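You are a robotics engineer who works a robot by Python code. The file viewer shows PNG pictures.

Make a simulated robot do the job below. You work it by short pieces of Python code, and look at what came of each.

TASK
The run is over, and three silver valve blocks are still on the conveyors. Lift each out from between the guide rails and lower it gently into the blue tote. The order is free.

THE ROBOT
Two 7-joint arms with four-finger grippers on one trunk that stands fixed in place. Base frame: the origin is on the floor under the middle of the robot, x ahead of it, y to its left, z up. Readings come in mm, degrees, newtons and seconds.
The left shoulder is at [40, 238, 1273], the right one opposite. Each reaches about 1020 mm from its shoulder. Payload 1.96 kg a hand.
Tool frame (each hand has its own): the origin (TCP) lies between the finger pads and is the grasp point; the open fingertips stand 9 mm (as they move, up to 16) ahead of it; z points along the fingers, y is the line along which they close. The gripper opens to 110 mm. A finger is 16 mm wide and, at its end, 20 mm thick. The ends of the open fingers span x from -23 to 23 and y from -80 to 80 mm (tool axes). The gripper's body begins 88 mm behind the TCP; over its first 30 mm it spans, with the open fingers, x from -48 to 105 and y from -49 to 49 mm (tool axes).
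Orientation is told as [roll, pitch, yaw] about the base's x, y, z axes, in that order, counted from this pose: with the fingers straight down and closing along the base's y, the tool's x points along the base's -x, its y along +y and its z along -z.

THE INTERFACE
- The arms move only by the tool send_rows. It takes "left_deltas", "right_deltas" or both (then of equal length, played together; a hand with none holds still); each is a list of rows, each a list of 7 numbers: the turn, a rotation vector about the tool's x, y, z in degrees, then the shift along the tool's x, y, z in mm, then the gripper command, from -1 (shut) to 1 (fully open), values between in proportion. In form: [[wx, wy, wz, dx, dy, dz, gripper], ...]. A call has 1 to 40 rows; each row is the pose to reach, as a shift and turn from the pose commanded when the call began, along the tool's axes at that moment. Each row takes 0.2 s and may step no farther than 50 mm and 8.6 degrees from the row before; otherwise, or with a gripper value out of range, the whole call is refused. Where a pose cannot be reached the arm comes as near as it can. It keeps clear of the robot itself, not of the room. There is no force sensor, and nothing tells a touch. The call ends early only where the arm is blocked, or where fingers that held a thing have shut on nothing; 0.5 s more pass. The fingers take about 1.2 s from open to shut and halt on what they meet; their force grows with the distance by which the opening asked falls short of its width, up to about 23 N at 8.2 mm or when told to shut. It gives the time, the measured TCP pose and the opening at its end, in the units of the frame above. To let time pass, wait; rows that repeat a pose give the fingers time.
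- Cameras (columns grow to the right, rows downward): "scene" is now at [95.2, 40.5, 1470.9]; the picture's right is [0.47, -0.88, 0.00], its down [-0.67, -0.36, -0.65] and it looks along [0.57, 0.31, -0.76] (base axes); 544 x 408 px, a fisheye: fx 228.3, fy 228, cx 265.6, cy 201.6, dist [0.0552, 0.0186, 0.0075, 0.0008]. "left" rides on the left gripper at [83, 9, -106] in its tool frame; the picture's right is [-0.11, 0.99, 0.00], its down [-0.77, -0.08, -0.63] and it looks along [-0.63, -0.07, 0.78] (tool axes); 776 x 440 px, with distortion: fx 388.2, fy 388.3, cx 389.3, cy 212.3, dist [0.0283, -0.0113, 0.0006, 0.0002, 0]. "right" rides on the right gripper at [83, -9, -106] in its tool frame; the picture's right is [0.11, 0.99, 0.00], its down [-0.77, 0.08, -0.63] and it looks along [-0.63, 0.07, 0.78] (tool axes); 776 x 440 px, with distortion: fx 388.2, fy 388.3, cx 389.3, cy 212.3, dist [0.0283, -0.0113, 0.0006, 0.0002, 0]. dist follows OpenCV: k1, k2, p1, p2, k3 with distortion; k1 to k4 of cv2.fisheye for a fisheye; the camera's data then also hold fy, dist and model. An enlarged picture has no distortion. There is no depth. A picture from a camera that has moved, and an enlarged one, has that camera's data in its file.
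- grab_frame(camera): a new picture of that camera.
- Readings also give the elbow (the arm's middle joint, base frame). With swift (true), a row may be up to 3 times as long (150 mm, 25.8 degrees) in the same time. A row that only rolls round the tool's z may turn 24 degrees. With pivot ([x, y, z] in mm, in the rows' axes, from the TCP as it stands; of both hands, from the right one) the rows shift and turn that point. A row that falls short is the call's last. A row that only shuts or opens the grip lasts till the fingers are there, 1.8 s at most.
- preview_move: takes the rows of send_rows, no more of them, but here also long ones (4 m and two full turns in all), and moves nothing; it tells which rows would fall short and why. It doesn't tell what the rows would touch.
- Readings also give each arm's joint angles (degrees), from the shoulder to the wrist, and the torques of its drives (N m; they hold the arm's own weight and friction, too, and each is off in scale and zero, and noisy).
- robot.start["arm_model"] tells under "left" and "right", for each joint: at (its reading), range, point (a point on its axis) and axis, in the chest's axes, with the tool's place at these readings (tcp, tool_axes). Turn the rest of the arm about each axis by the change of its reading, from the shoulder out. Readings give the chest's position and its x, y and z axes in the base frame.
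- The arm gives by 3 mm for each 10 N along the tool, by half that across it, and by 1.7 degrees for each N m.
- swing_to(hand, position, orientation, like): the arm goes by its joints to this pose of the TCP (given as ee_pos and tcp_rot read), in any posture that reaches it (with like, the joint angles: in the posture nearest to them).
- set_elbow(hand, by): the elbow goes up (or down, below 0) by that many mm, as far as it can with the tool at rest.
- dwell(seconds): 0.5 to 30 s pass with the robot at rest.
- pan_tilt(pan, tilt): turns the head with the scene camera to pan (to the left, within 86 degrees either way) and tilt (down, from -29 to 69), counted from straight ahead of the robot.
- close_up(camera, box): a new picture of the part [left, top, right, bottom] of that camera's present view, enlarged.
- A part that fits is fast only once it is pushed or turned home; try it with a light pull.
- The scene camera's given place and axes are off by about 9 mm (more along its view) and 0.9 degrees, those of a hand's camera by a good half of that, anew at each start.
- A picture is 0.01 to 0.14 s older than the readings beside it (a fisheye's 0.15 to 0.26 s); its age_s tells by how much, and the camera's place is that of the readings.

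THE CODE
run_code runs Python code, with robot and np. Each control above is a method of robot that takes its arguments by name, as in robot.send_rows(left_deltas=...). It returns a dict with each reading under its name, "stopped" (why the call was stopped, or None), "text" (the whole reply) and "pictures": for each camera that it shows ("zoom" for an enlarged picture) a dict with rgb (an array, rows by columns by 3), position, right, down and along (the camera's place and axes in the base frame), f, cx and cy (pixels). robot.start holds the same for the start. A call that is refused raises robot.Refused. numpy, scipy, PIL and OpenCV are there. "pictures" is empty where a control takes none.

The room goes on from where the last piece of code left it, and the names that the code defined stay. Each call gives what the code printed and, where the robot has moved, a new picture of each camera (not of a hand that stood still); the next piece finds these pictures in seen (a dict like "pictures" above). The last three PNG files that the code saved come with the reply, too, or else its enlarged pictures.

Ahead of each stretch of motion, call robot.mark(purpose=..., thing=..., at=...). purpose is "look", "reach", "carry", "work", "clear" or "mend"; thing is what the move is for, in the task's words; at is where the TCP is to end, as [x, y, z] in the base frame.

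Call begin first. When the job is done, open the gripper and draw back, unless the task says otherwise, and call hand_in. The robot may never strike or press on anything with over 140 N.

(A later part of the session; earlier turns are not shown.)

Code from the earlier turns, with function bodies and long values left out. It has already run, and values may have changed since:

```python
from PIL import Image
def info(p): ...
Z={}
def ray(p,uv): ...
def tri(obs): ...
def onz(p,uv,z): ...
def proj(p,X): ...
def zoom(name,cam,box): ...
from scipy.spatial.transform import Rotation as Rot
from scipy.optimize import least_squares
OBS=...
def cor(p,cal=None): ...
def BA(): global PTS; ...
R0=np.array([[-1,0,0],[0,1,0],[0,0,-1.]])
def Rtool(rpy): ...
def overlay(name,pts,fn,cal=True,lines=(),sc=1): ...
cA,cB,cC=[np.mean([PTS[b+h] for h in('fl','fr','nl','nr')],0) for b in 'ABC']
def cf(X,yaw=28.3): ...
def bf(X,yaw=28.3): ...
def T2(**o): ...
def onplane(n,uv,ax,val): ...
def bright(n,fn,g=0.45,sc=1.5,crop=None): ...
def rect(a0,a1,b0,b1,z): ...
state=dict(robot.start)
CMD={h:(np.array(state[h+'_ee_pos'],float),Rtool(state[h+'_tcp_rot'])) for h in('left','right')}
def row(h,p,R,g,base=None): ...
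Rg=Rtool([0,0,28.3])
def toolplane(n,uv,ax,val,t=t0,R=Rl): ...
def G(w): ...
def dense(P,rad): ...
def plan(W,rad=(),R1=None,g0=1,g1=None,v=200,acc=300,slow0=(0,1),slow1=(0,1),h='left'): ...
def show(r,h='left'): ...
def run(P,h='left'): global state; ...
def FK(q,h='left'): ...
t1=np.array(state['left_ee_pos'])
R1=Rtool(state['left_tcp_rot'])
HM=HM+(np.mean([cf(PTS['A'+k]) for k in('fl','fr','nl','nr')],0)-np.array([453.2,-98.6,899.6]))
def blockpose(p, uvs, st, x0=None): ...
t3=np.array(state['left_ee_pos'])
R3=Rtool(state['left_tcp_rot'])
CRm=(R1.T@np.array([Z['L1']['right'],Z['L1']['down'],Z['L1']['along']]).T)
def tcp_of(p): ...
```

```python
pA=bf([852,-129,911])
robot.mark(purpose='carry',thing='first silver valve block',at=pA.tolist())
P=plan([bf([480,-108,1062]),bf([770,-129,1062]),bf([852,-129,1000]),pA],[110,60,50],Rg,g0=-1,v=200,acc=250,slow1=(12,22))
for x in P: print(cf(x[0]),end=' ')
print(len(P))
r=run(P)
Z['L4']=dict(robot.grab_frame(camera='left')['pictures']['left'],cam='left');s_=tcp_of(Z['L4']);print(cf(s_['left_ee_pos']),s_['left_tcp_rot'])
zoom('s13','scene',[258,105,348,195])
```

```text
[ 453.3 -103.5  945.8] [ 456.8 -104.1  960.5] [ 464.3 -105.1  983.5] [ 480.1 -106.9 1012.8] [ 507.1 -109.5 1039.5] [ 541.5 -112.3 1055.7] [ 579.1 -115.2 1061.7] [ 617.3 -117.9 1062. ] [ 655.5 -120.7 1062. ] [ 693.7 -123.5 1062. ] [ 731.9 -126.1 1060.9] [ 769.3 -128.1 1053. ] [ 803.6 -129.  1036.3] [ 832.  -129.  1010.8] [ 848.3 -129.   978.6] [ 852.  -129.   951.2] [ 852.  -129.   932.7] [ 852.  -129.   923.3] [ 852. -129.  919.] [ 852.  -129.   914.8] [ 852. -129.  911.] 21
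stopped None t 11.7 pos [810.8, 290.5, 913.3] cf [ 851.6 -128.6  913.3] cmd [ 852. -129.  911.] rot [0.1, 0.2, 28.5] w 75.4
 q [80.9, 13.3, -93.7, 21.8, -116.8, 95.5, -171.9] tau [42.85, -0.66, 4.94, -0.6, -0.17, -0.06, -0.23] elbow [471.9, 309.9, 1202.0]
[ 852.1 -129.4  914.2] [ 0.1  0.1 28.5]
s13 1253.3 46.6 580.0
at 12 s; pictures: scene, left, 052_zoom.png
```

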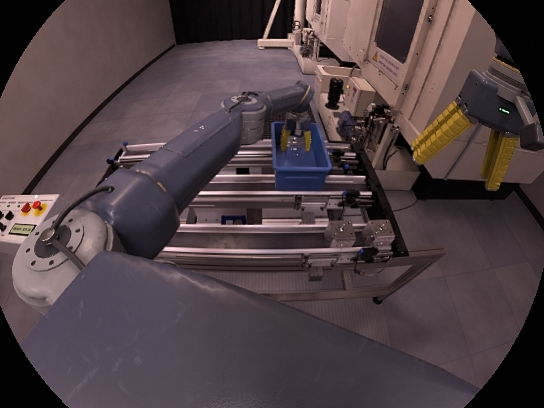

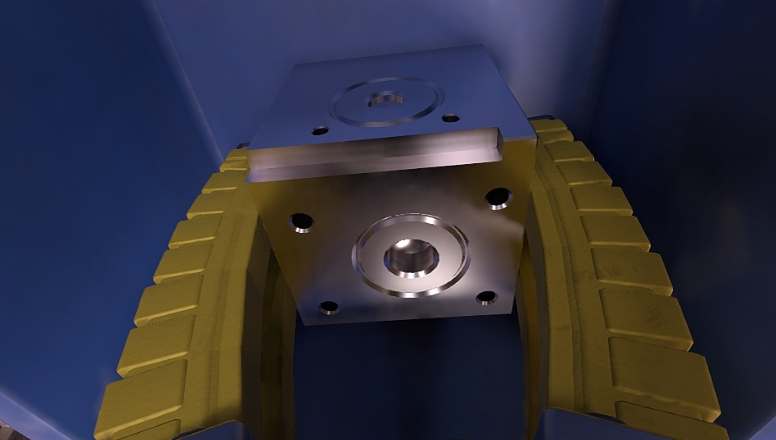

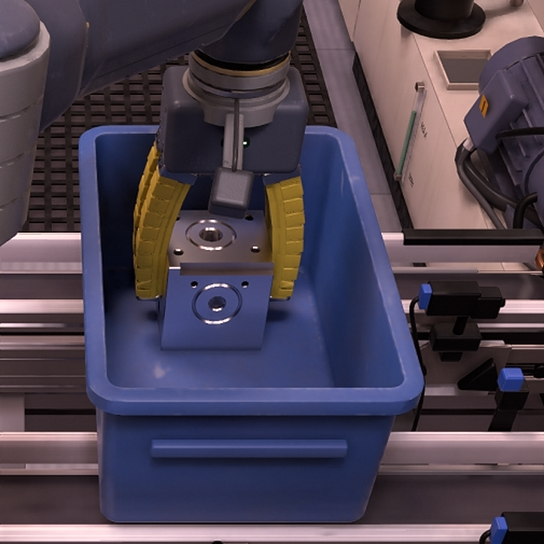

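```python
print('floor edge',[onplane('L4',uv,1,-209) for uv in[(152,3),(190,90),(218,153)]])
hc=lambda b:np.mean([cf(PTS[b+k]) for k in('fl','fr','nl','nr')],0)-HM.mean(0)
print(hc('A'),hc('B'),hc('C'))
Bc=hc('B');gB=np.array([Bc[0]-1,Bc[1]-3,876])
robot.mark(purpose='clear',thing='first silver valve block',at=bf([815,-129,1025]).tolist())
P=plan([bf([848,-129,1030]),bf([600,-190,1030]),bf([gB[0],gB[1],1000]),bf(gB)],[65,60,65],Rg,g0=G(96),v=230,acc=300,slow0=(25,90),slow1=(30,90))
k=next(i for i,x in enumerate(P) if x[0][2]>1015)
print(len(P),k,cf(P[k][0]))
r=run([(pA,Rg,G(96))])
robot.mark(purpose='reach',thing='second silver valve block',at=bf(gB).tolist())
r=run(P)
zoom('s14','scene',[258,105,398,255])
```

```text
floor edge [array([ 791.3, -209. ,  863.9]), array([ 823.5, -209. ,  864.1]), array([ 853.8, -209. ,  863.8])]
[453.2 -98.6 899.6] [ 453.6 -237.9  899.6] [ 452.7 -373.9  899.6]
18 4 [ 815.8 -137.  1024.8]
stopped None t 12.4 pos [810.7, 291.6, 909.0] cf [ 852.  -127.6  909. ] cmd [ 852. -129.  911.] rot [0.1, 0.2, 28.5] w 96.8
 q [80.6, 13.2, -93.6, 21.4, -116.8, 95.2, -172.0] tau [42.82, -0.14, 5.18, 0.43, 0.04, -0.35, -0.24] elbow [471.9, 308.6, 1200.7]
stopped None t 16.4 pos [512.1, 3.3, 874.7] cf [ 452.5 -239.9  874.7] cmd [ 452.6 -240.9  876. ] rot [0.1, 0.2, 28.5] w 96.8
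 q [72.7, 17.5, -93.4, 101.3, -139.9, 102.7, -98.6] tau [32.95, -1.16, 12.43, 3.65, -0.01, -0.29, -0.21] elbow [450.0, 339.7, 1144.7]
s14 720.3 41.4 354.8
at 16 s; pictures: scene, left, 058_zoom.png
```

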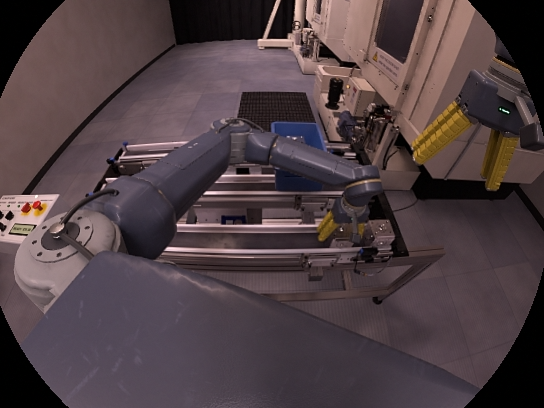

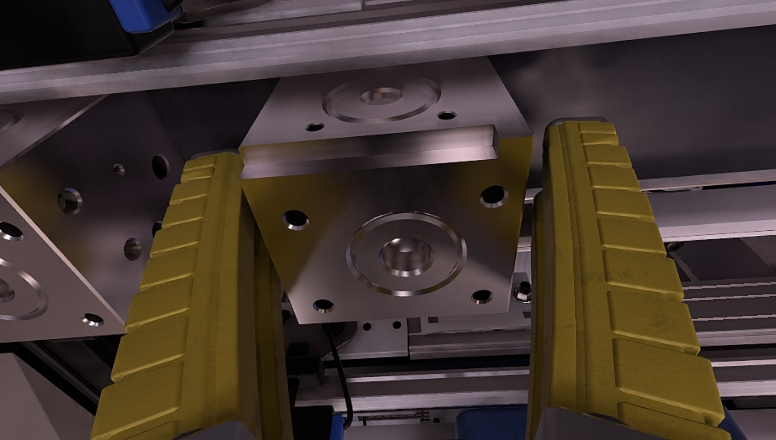

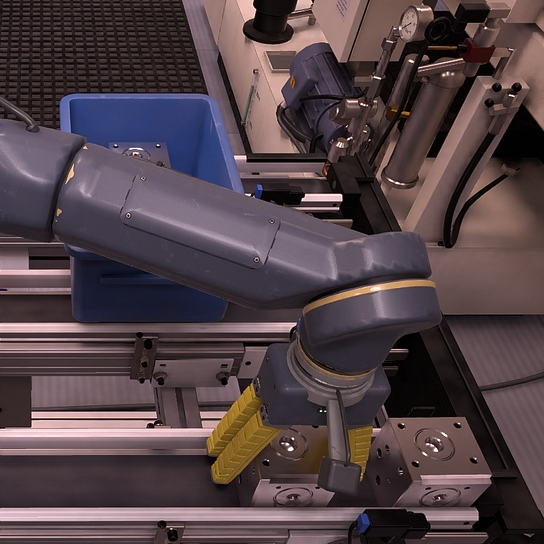

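```python
print('A far corners',[onplane('s14',uv,2,938.5) for uv in[(109,143),(165,142)]])
print('A corners at release',[onplane('s13',uv,2,938.5) for uv in[(169,265),(264,210)]])
robot.mark(purpose='reach',thing='second silver valve block',at=bf(gB).tolist())
r=run([(bf(gB),Rg,-1)])
```

```text
A far corners [array([884.2, -89.5, 938.5]), array([ 886.2, -161. ,  938.5])]
A corners at release [array([819.9, -89.2, 938.5]), array([ 886. , -162.9,  938.5])]
stopped None t 17.9 pos [512.2, 3.0, 874.9] cf [ 452.4 -240.2  874.9] cmd [ 452.6 -240.9  876. ] rot [0.0, 0.1, 28.5] w 75.4
 q [72.7, 17.5, -93.4, 101.3, -139.9, 102.6, -98.5] tau [32.43, -0.5, 11.64, 3.85, 0.05, 0.23, -0.15] elbow [450.0, 339.7, 1144.7]
at 18 s; pictures: scene, left
```

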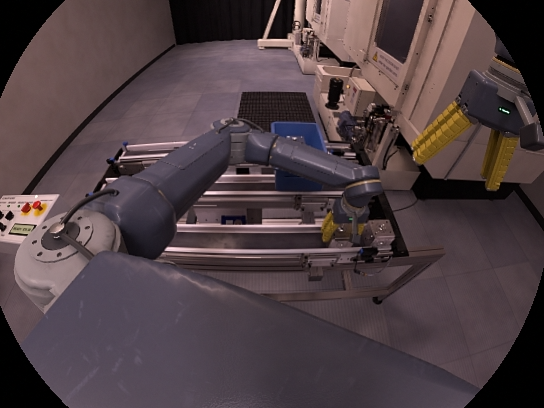

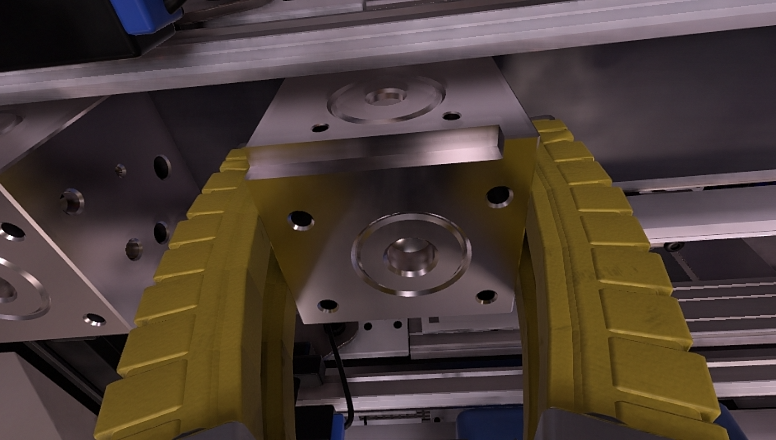

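```python
Z['L5']=dict(seen['left'],cam='left');blockpose(Z['L5'],[(486.5,297),(328.5,306),(499.5,197),(301,220.5)],tcp_of(Z['L5']))
pB=bf([773,-129,911.5])
robot.mark(purpose='carry',thing='second silver valve block',at=pB.tolist())
P=plan([bf([gB[0],gB[1],1062]),bf([773,-129,1062]),pB],[115,70],Rg,g0=-1,v=200,acc=250,slow0=(35,80),slow1=(12,22))
for x in P: print(cf(x[0]),end=' ')
print(len(P))
r=run(P)
Z['L6']=dict(robot.grab_frame(camera='left')['pictures']['left'],cam='left');s_=tcp_of(Z['L6']);print(cf(s_['left_ee_pos']),s_['left_tcp_rot'])
zoom('s15','scene',[258,105,348,195])
```

```text
top cf [ 452.1 -237.9  900.5] tool [  1.2   3.2 -24.7] rpy [ 0.  -0.1 28. ] res 0.12
[ 452.6 -240.9  882.4] [ 452.6 -240.9  897.3] [ 452.6 -240.9  913.4] [ 452.6 -240.9  935.7] [ 453.6 -240.6  968. ] [ 462.6 -237.5 1006.2] [ 484.7 -229.7 1038.1] [ 517.9 -218.1 1056.2] [ 555.1 -205.1 1061.9] [ 592.8 -192.  1062. ] [ 630.4 -178.8 1062. ] [ 668.1 -165.6 1062. ] [ 705.8 -152.5 1062. ] [ 742.5 -139.6 1054.8] [ 767.6 -130.9 1026.3] [ 773.  -129.   987.8] [ 773.  -129.   956.8] [ 773.  -129.   935.6] [ 773.  -129.   924.5] [ 773.  -129.   919.9] [ 773.  -129.   915.5] [ 773.  -129.   911.5] 22
stopped stopped in row 8 (left hand): the held thing left the tool; the commanded pose is now the measured one t 19.9 pos [542.6, 36.7, 1040.6] cf [ 495.1 -224.9 1040.6] cmd [ 773.  -129.   911.5] rot [0.2, 0.0, 28.2] w 9.9
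 q [87.4, 21.7, -87.1, 104.0, -129.0, 113.3, -106.8] tau [34.63, -0.58, 12.77, 0.7, 0.03, -0.19, -0.3] elbow [462.6, 372.0, 1258.0]
time: 19.9
left_ee_pos: [542.6, 36.7, 1040.6]
left_tcp_rot: [0.2, 0.0, 28.2]
left_width: 9.9
left_joint angles: [87.4, 21.7, -87.1, 104.0, -129.0, 113.3, -106.8]
left_joint torques: [34.63, -0.58, 12.77, 0.7, 0.03, -0.19, -0.3]
left_elbow: [462.6, 372.0, 1258.0]
right_ee_pos: [430.3, -123.6, 1283.2]
right_tcp_rot: [0.0, 0.0, 6.4]
right_width: 110.0
right_joint angles: [140.3, 30.9, -114.7, 117.8, -77.3, 91.7, -141.1]
right_joint torques: [16.25, -3.17, 6.44, -8.25, 0.06, 0.03, -0.18]
right_elbow: [305.4, -442.0, 1567.2]
left joints allow a turn about the tool's z of: [70.0, -300.0]
chest position: [2.3, 0.4, 1272.9]
chest axes: [[1.0, -0.0001, 0.0], [0.0001, 1.0, 0.0001], [0.0, -0.0001, 1.0]]
head pan, tilt: [28.3, 49.8]
stopped in row 8 (left hand): the held thing left the tool; the commanded pose is now the measured one
Traceback (most recent call last):
  File "code23", line 8, in <module>
    r=run(P)
  File "code13", line 31, in run
    if r['stopped']: print(r['text']);raise RuntimeError('stopped')
                                      ^^^^^^^^^^^^^^^^^^^^^^^^^^^^^
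RuntimeError: stopped
at 20 s; pictures: scene, left
```

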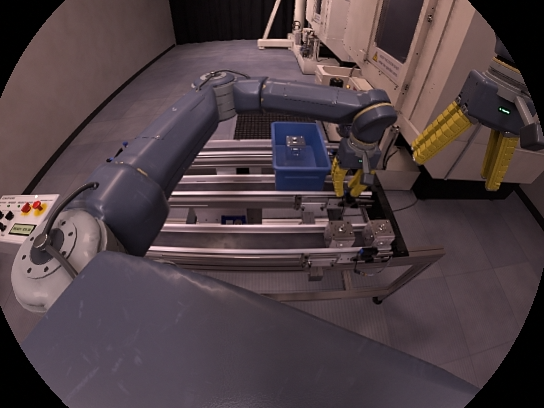

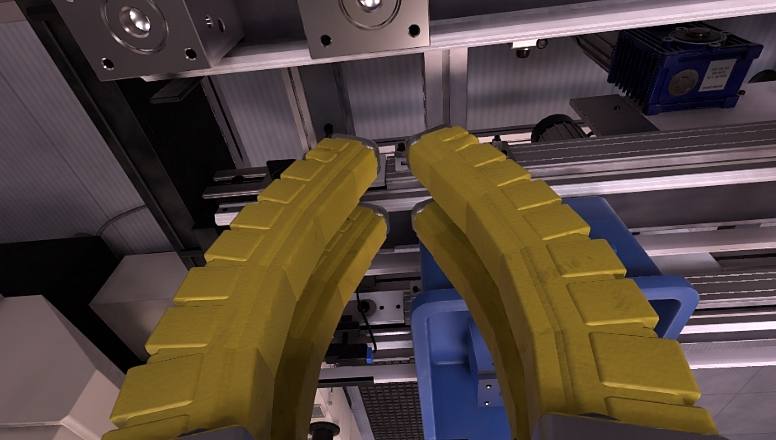

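```python
Z['L6']=dict(robot.grab_frame(camera='left')['pictures']['left'],cam='left');s_=tcp_of(Z['L6']);print(cf(s_['left_ee_pos']),s_['left_tcp_rot'])
CMD['left']=(s_['left_ee_pos'],Rtool(s_['left_tcp_rot']))
zoom('s15','scene',[315,200,385,270]);zoom('l13','left',[270,0,460,108]);zoom('s16','scene',[262,118,338,194])
for n in('Bfl','Bfr','Bnl','Bnr'): print(n,proj(cor(Z['s15']),PTS[n]),proj(cor(Z['l13']),PTS[n]))
```

```text
[ 494.3 -225.8 1042. ] [ 0.2 -0.  28.4]
s15 1503.3 -329.5 27.4
l13 1591.0 486.9 866.2
s16 1516.2 27.2 594.6
Bfl [122.9 173.5] [574.7 146.5]
Bfr [240.3 173.7] [218.6 183.4]
Bnl [138.6 252.6] [ 562.5 -190. ]
Bnr [261.7 246.9] [ 159.2 -115.6]
at 20 s; pictures: 067_zoom.png, 068_zoom.png, 069_zoom.png
```

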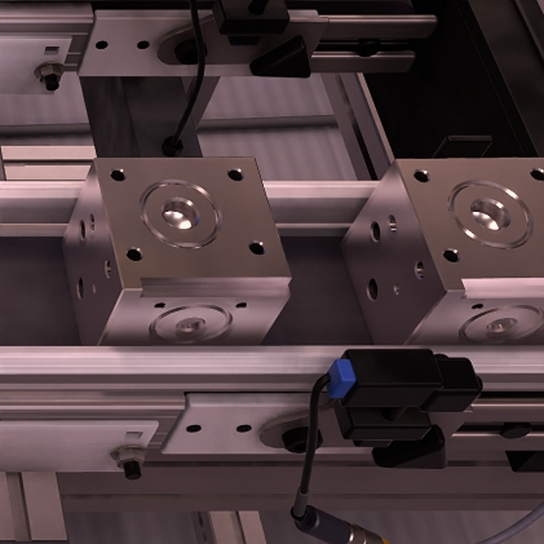

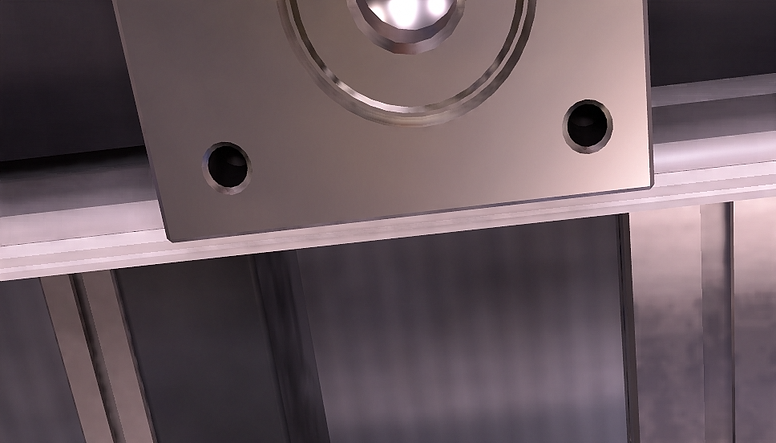

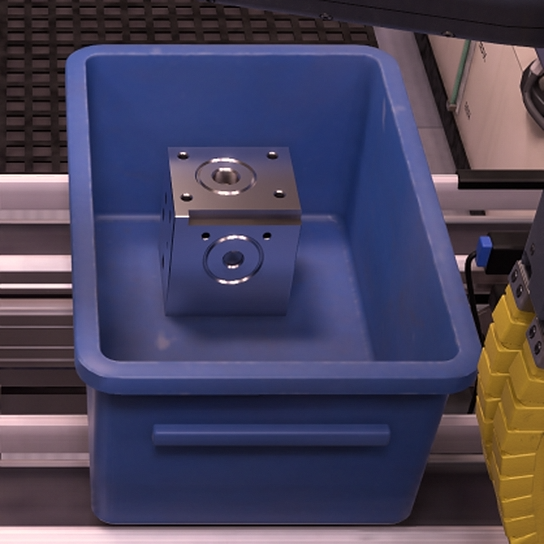

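```python
e1=np.mean([onplane('l13',uv,2,899.6)-HM[i] for i,uv in enumerate([(587,126),(226,168)])],0)
e2=np.mean([onplane('s15',uv,2,899.6)-HM[i] for i,uv in enumerate([(118.5,175),(235,175),(135,254),(257,247.5)])],0)
print(e1,e2)
e=(e1+e2)/2;gB=np.array([e[0],e[1]-2.8,871])
robot.mark(purpose='mend',thing='second silver valve block',at=bf(gB).tolist())
P=plan([bf([gB[0],gB[1],985]),bf(gB)],[40],Rg,g0=G(104),v=75,acc=150)
print(len(P),[round(x[0][2]) for x in P])
r=run(P)
```

```text
[ 451.2 -236.3  899.6] [ 452.9 -235.7  899.6]
15 [1039, 1032, 1021, 1009, 997, 984, 970, 955, 941, 927, 912, 898, 884, 875, 871]
stopped None t 23.4 pos [510.7, 4.8, 870.2] cf [ 451.9 -237.9  870.2] cmd [ 452.1 -238.8  871. ] rot [0.0, 0.0, 28.4] w 104.4
 q [72.0, 17.9, -93.1, 101.4, -140.5, 102.6, -98.8] tau [32.71, -1.48, 12.18, 3.84, -0.04, -0.29, -0.28] elbow [449.4, 343.3, 1137.1]
at 23 s; pictures: scene, left
```

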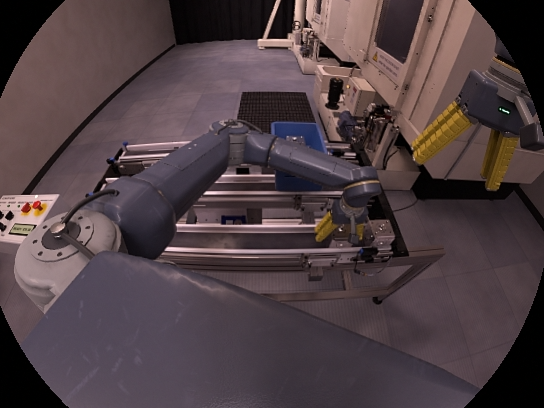

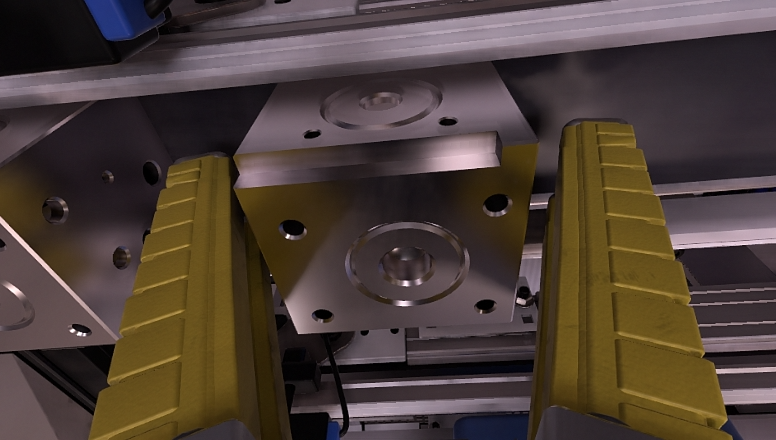

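```python
robot.mark(purpose='mend',thing='second silver valve block',at=bf(gB+[0,0,12]).tolist())
r=run([(bf(gB),Rg,-1)])
Z['L7']=dict(robot.grab_frame(camera='left')['pictures']['left'],cam='left');Image.fromarray(Z['L7']['rgb']).save('g.png')
r=run(plan([bf(gB+[0,0,12])],[],Rg,g0=-1,v=25,acc=80))
```

```text
stopped None t 24.9 pos [511.0, 4.4, 870.7] cf [ 452.  -238.4  870.7] cmd [ 452.1 -238.8  871. ] rot [-0.1, 0.0, 28.4] w 75.6
 q [72.1, 17.8, -93.2, 101.4, -140.4, 102.5, -98.8] tau [32.45, -0.34, 11.68, 3.44, 0.49, 0.33, -0.39] elbow [451.2, 343.8, 1137.4]
stopped None t 26.1 pos [511.7, 5.8, 884.0] cf [ 453.3 -237.5  884. ] cmd [ 452.1 -238.8  883. ] rot [0.0, -0.1, 28.4] w 75.4
 q [73.2, 18.0, -93.0, 102.4, -139.7, 103.4, -98.4] tau [37.49, -2.35, 15.84, 4.21, -0.01, -0.23, -0.26] elbow [449.3, 343.6, 1147.8]
at 26 s; pictures: scene, left, g.png
```

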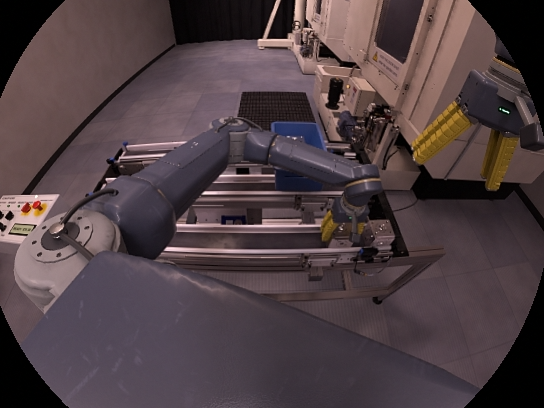

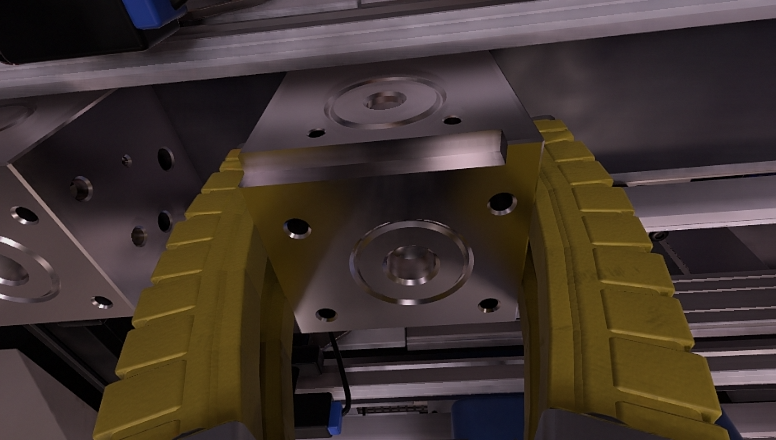

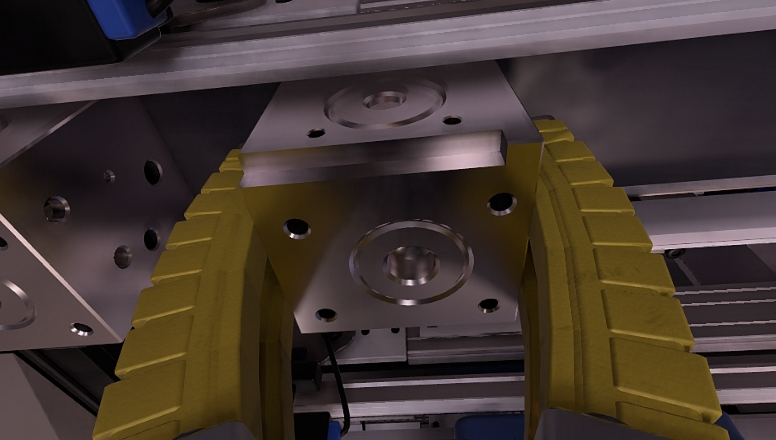

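```python
Z['L8']=dict(seen['left'],cam='left');blockpose(Z['L8'],[(489,306),(326,316),(502,204),(297,228.5)],tcp_of(Z['L8']))
pB=bf([773,-129,907])
robot.mark(purpose='carry',thing='second silver valve block',at=pB.tolist())
r=run(plan([bf([gB[0],gB[1],925])],[],Rg,g0=-1,v=50,acc=100))
```

```text
top cf [ 450.4 -235.1  913.1] tool [  1.8   3.  -28.8] rpy [-0.2 -0.5 28.2] res 0.11
stopped None t 27.8 pos [512.2, 5.3, 924.7] cf [ 453.5 -238.2  924.7] cmd [ 452.1 -238.8  925. ] rot [-0.1, -0.1, 28.3] w 75.4
 q [77.1, 18.3, -91.9, 104.5, -136.8, 105.8, -98.3] tau [38.46, -1.77, 16.25, 3.74, 0.16, -0.18, -0.26] elbow [463.5, 347.6, 1176.7]
at 28 s; pictures: scene, left
```

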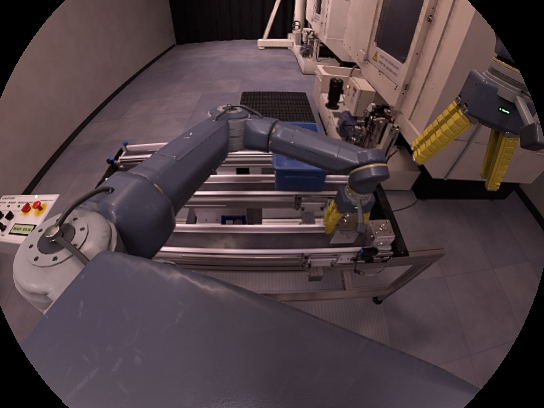

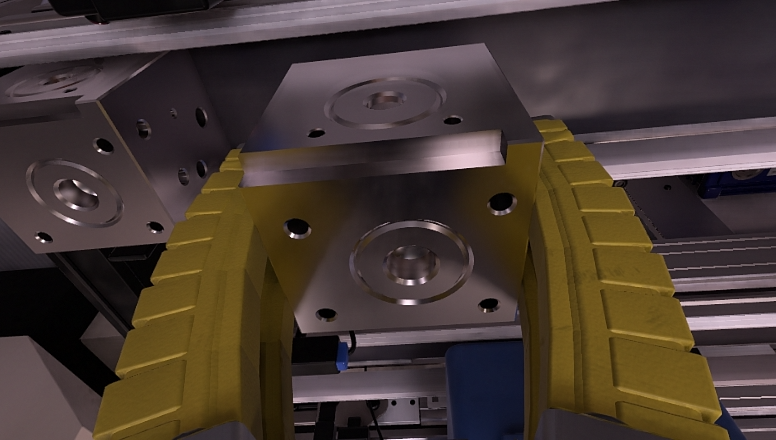

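```python
pB=bf([774.5,-129,907.5])
robot.mark(purpose='carry',thing='second silver valve block',at=pB.tolist())
P=plan([bf([gB[0],gB[1],1052]),bf([774.5,-129,1052]),pB],[110,70],Rg,g0=-1,v=130,acc=130,slow1=(12,22))
print(len(P))
r=run(P)
Z['L9']=dict(robot.grab_frame(camera='left')['pictures']['left'],cam='left');s_=tcp_of(Z['L9']);print(cf(s_['left_ee_pos']),s_['left_tcp_rot'])
zoom('s17','scene',[258,105,348,195])
```

```text
28
stopped None t 33.8 pos [743.4, 254.3, 909.8] cf [ 775.1 -128.5  909.8] cmd [ 774.5 -129.   907.5] rot [-0.1, 0.0, 28.4] w 75.4
 q [80.0, 27.1, -92.2, 59.5, -123.1, 95.5, -147.5] tau [41.35, -0.16, 11.65, 0.52, -0.07, -0.73, -0.42] elbow [441.5, 408.7, 1202.5]
[ 775.9 -129.2  910.9] [-0.   0.  28.3]
s17 1253.3 46.6 580.0
at 34 s; pictures: scene, left, 085_zoom.png
```

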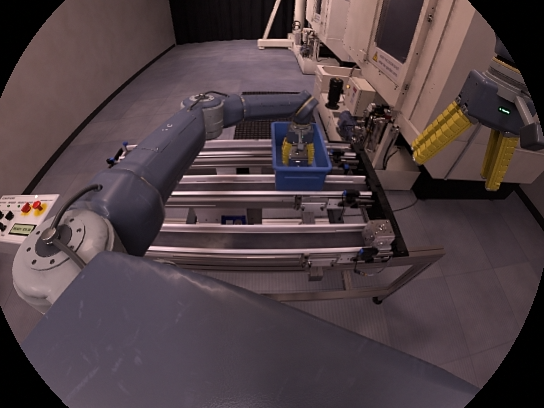

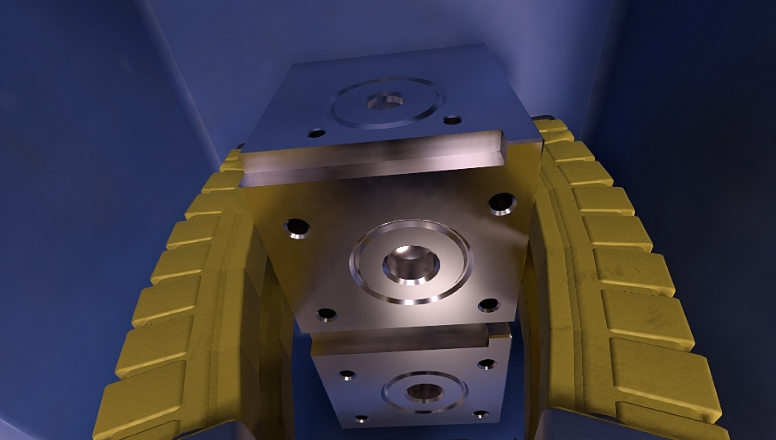

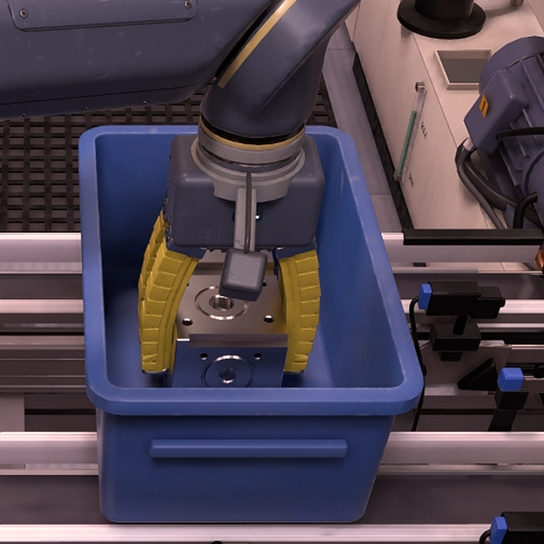

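```python
blockpose(Z['L9'],[(481,414.5),(362,419),(486,364),(347,375)],s_,x0=bf([852,-126,939]))
blockpose(Z['L9'],[(489,306),(326,316),(502,204),(297,228.5)],s_)
gC=np.array([452.3,-376.8,875])
robot.mark(purpose='clear',thing='second silver valve block',at=bf([750,-140,1020]).tolist())
r=run([(pB,Rg,G(98))])
P=plan([bf([774.5,-129,1035]),bf([600,-290,1030]),bf([gC[0],gC[1],995]),bf(gC)],[60,60,65],Rg,g0=G(98),v=230,acc=300,slow0=(25,90),slow1=(30,80))
robot.mark(purpose='reach',thing='third silver valve block',at=bf(gC).tolist())
r=run(P)
zoom('s18','scene',[335,185,415,265])
```

```text
top cf [ 852.6 -125.9  939.3] tool [-76.7   3.3 -28.5] rpy [ 0.4 -0.5 29. ] res 0.39
top cf [ 774.1 -126.2  939.7] tool [  1.8   3.  -28.8] rpy [-0.2 -0.5 28.1] res 0.11
stopped None t 34.8 pos [744.0, 253.7, 907.5] cf [ 775.4 -129.3  907.5] cmd [ 774.5 -129.   907.5] rot [-0.1, -0.1, 28.4] w 99.2
 q [79.9, 27.0, -92.2, 59.3, -123.0, 95.3, -147.5] tau [39.08, 0.6, 10.62, 1.56, 0.04, -0.28, -0.23] elbow [443.1, 409.7, 1198.2]
stopped None t 39.1 pos [576.5, -114.8, 875.3] cf [ 453.2 -374.4  875.3] cmd [ 452.3 -376.8  875. ] rot [0.0, 0.0, 28.4] w 99.2
 q [74.0, 0.3, -92.5, 75.5, -136.0, 100.6, -106.3] tau [35.38, -4.5, 11.94, 2.87, 0.05, -0.36, -0.28] elbow [465.8, 207.4, 1150.4]
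s18 1218.6 -380.8 125.8
at 39 s; pictures: scene, left, 091_zoom.png
```

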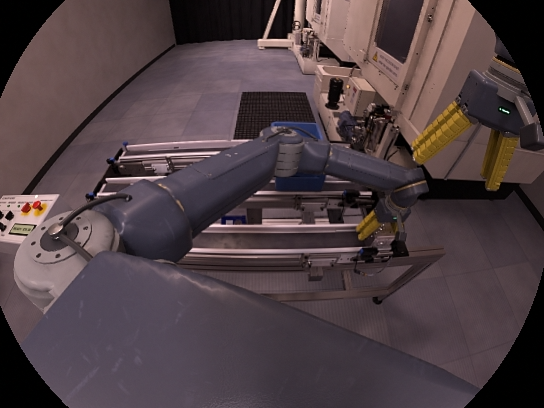

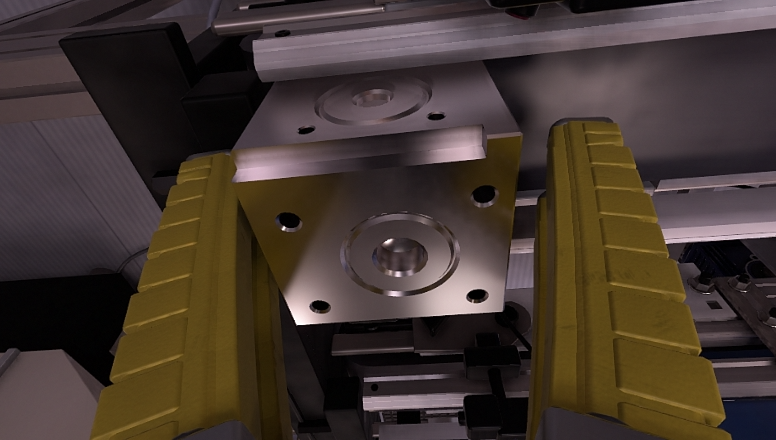

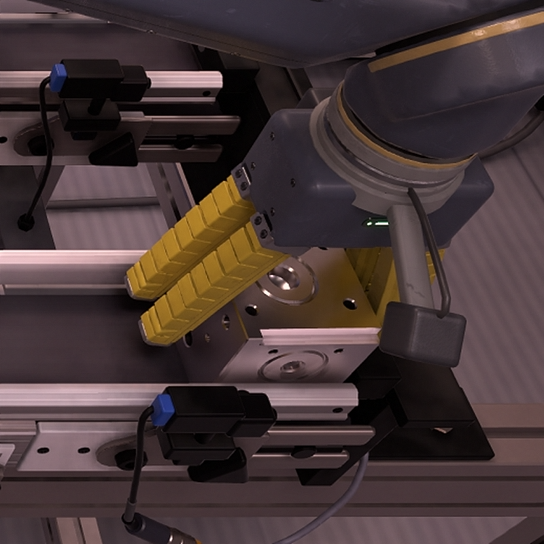

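```python
r=run([(bf(gC),Rg,-1)])
Z['L10']=dict(robot.grab_frame(camera='left')['pictures']['left'],cam='left');Image.fromarray(Z['L10']['rgb']).save('g.png')
assert 73<r['left_width']<78
robot.mark(purpose='carry',thing='third silver valve block',at=bf([697,-129,911]).tolist())
r=run(plan([bf([gC[0],gC[1],925])],[],Rg,g0=-1,v=50,acc=80,slow0=(8,25)))
```

```text
stopped None t 40.4 pos [575.4, -116.5, 876.2] cf [ 451.4 -375.4  876.2] cmd [ 452.3 -376.8  875. ] rot [-0.1, 0.0, 28.4] w 75.3
 q [74.0, 0.3, -92.5, 75.6, -135.9, 100.6, -106.2] tau [35.33, -2.9, 11.0, 3.41, 0.05, 0.27, -0.19] elbow [464.1, 207.5, 1152.1]
stopped None t 42.5 pos [578.0, -116.4, 924.2] cf [ 453.7 -376.5  924.2] cmd [ 452.3 -376.8  925. ] rot [0.0, -0.1, 28.3] w 75.3
 q [78.6, 0.8, -91.9, 78.3, -133.2, 103.5, -106.0] tau [41.64, -4.33, 15.55, 2.98, 0.1, -0.12, -0.3] elbow [473.9, 212.9, 1183.1]
at 43 s; pictures: scene, left, g.png
```

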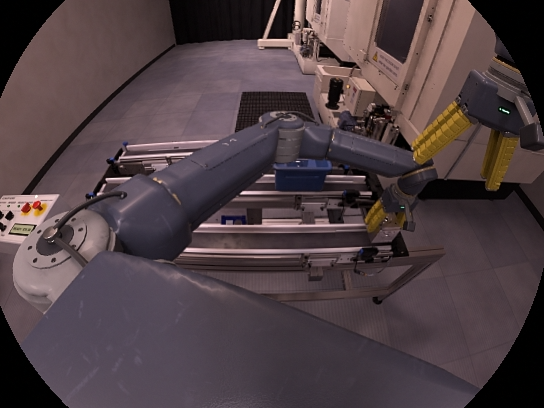

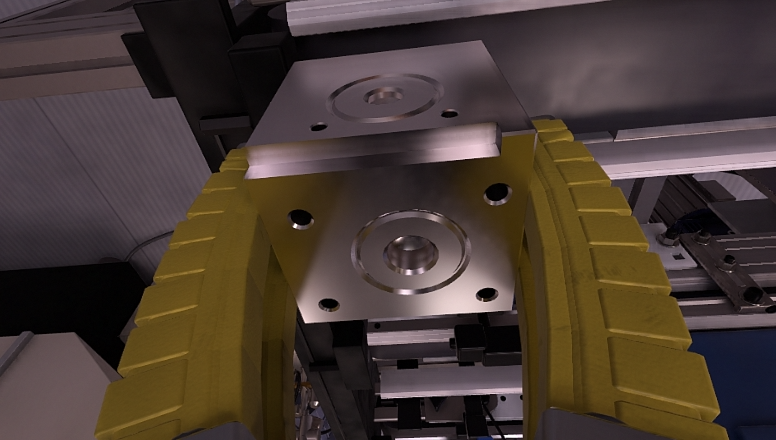

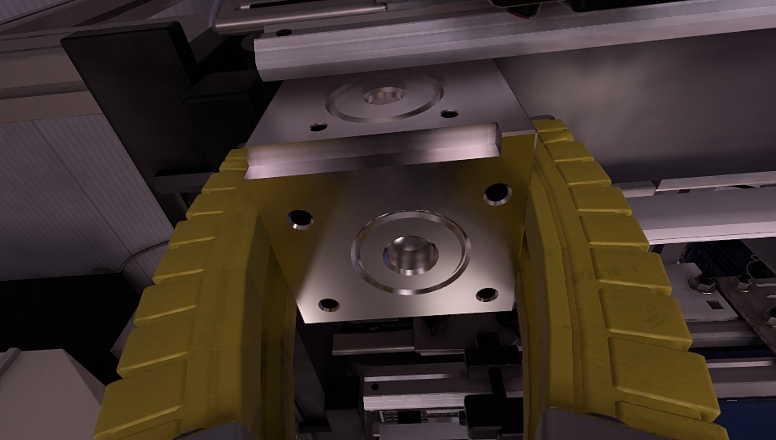

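```python
Z['L11']=dict(seen['left'],cam='left');blockpose(Z['L11'],[(487,295),(329,304.5),(498,194),(301,219.5)],tcp_of(Z['L11']))
pC=bf([696,-129,911.5])
robot.mark(purpose='carry',thing='third silver valve block',at=pC.tolist())
P=plan([bf([gC[0]+12,gC[1]+12,1066]),bf([696,-129,1070]),pC],[125,50],Rg,g0=-1,v=130,acc=130,slow1=(12,22))
print(len(P))
r=run(P)
Z['L12']=dict(robot.grab_frame(camera='left')['pictures']['left'],cam='left');s_=tcp_of(Z['L12']);print(cf(s_['left_ee_pos']),s_['left_tcp_rot'])
zoom('s19','scene',[258,105,348,195])
```

```text
top cf [ 451.6 -373.2  948.7] tool [  1.3   3.2 -24. ] rpy [ 0.  -0.1 28.6] res 0.4
29
stopped None t 48.6 pos [674.9, 216.4, 913.8] cf [ 696.8 -129.4  913.8] cmd [ 696.  -129.   911.5] rot [0.0, 0.0, 28.4] w 75.3
 q [78.7, 32.3, -90.6, 79.7, -128.2, 98.2, -133.6] tau [38.35, -1.5, 13.16, 2.48, 0.11, -0.33, -0.12] elbow [424.0, 448.0, 1196.6]
[ 697.7 -129.3  914.5] [ 0.1  0.  28.4]
s19 1253.3 46.6 580.0
at 49 s; pictures: scene, left, 102_zoom.png
```

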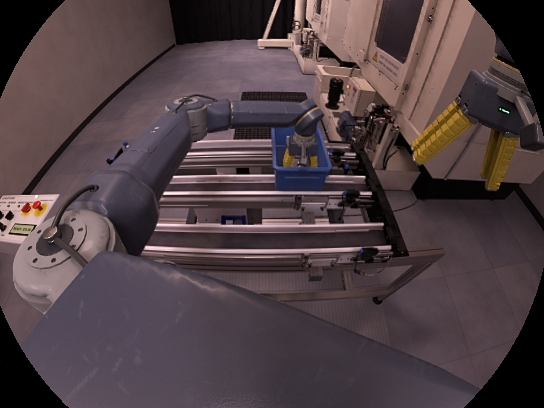

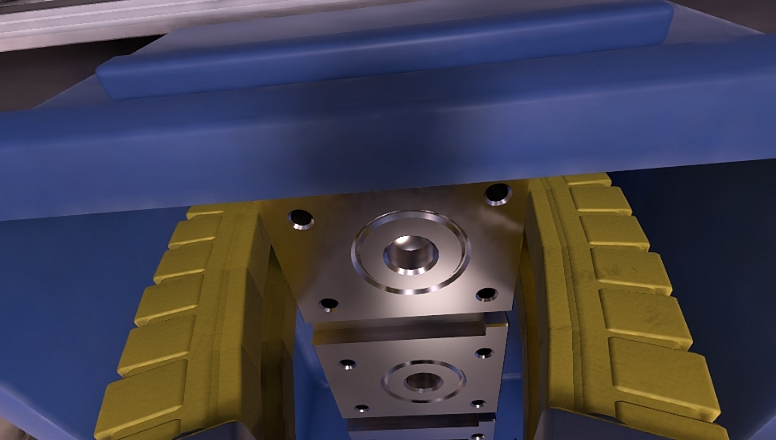

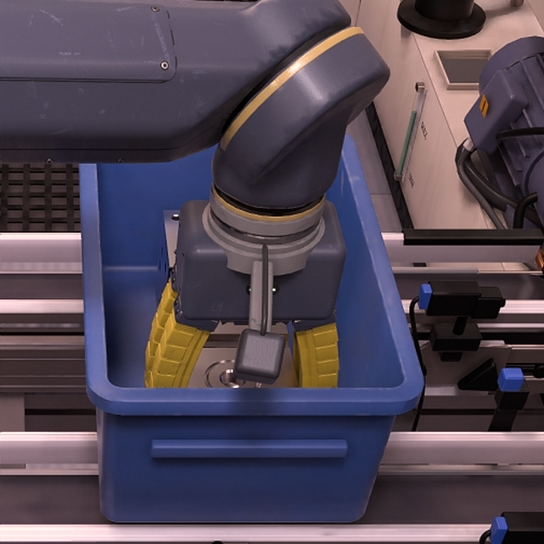

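```python
end=bf([610,-100,1170])
robot.mark(purpose='clear',thing='third silver valve block',at=end.tolist())
P=plan([bf([696,-129,1070]),end],[70],Rg,g0=G(96),v=220,acc=300,slow0=(25,90))
P=[(pC,Rg,G(96))]+[(p,R,1.0 if p[2]>1030 else g) for p,R,g in P]
r=run(P)
zoom('s20','scene',[262,118,338,194]);zoom('s21','scene',[100,110,420,290])
```

```text
stopped None t 51.9 pos [584.3, 204.1, 1167.9] cf [ 611.2  -97.3 1167.9] cmd [ 610. -100. 1170.] rot [-0.2, -0.2, 28.3] w 110.2
 q [102.0, 38.8, -88.8, 100.5, -119.8, 119.2, -129.7] tau [32.39, -3.52, 12.12, -1.1, 0.1, -0.15, -0.3] elbow [397.1, 489.0, 1351.5]
s20 1516.2 27.2 594.6
s21 319.5 284.2 274.8
at 52 s; pictures: scene, left, 106_zoom.png, 107_zoom.png
```

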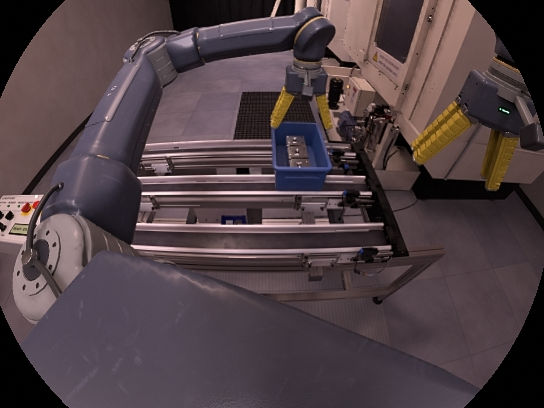

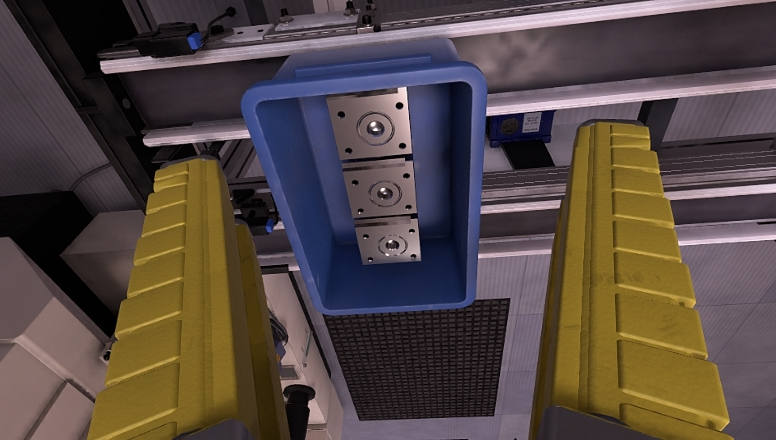

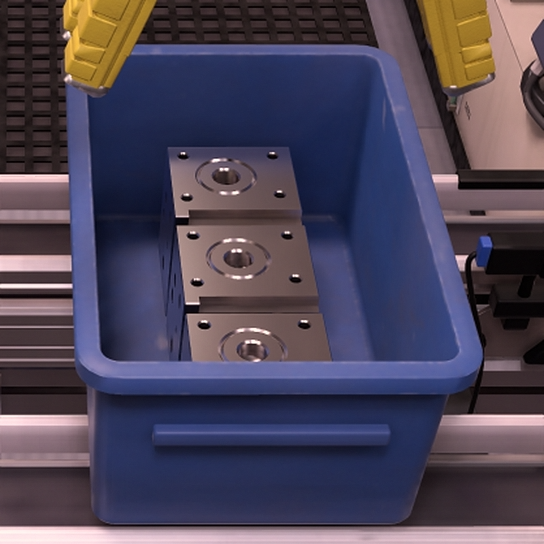

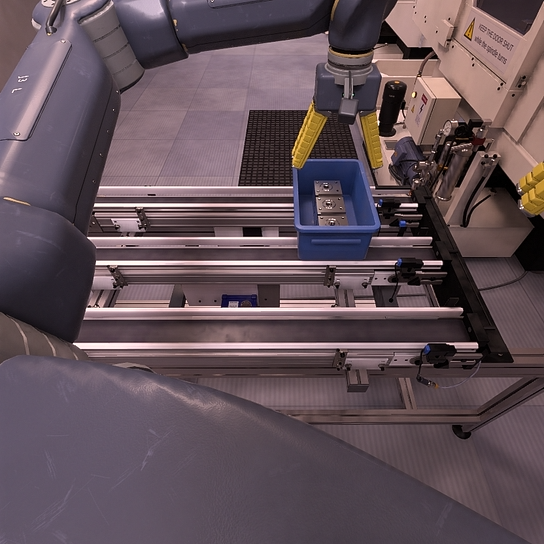

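Request:
hand_in()

```text
Handed in.
```

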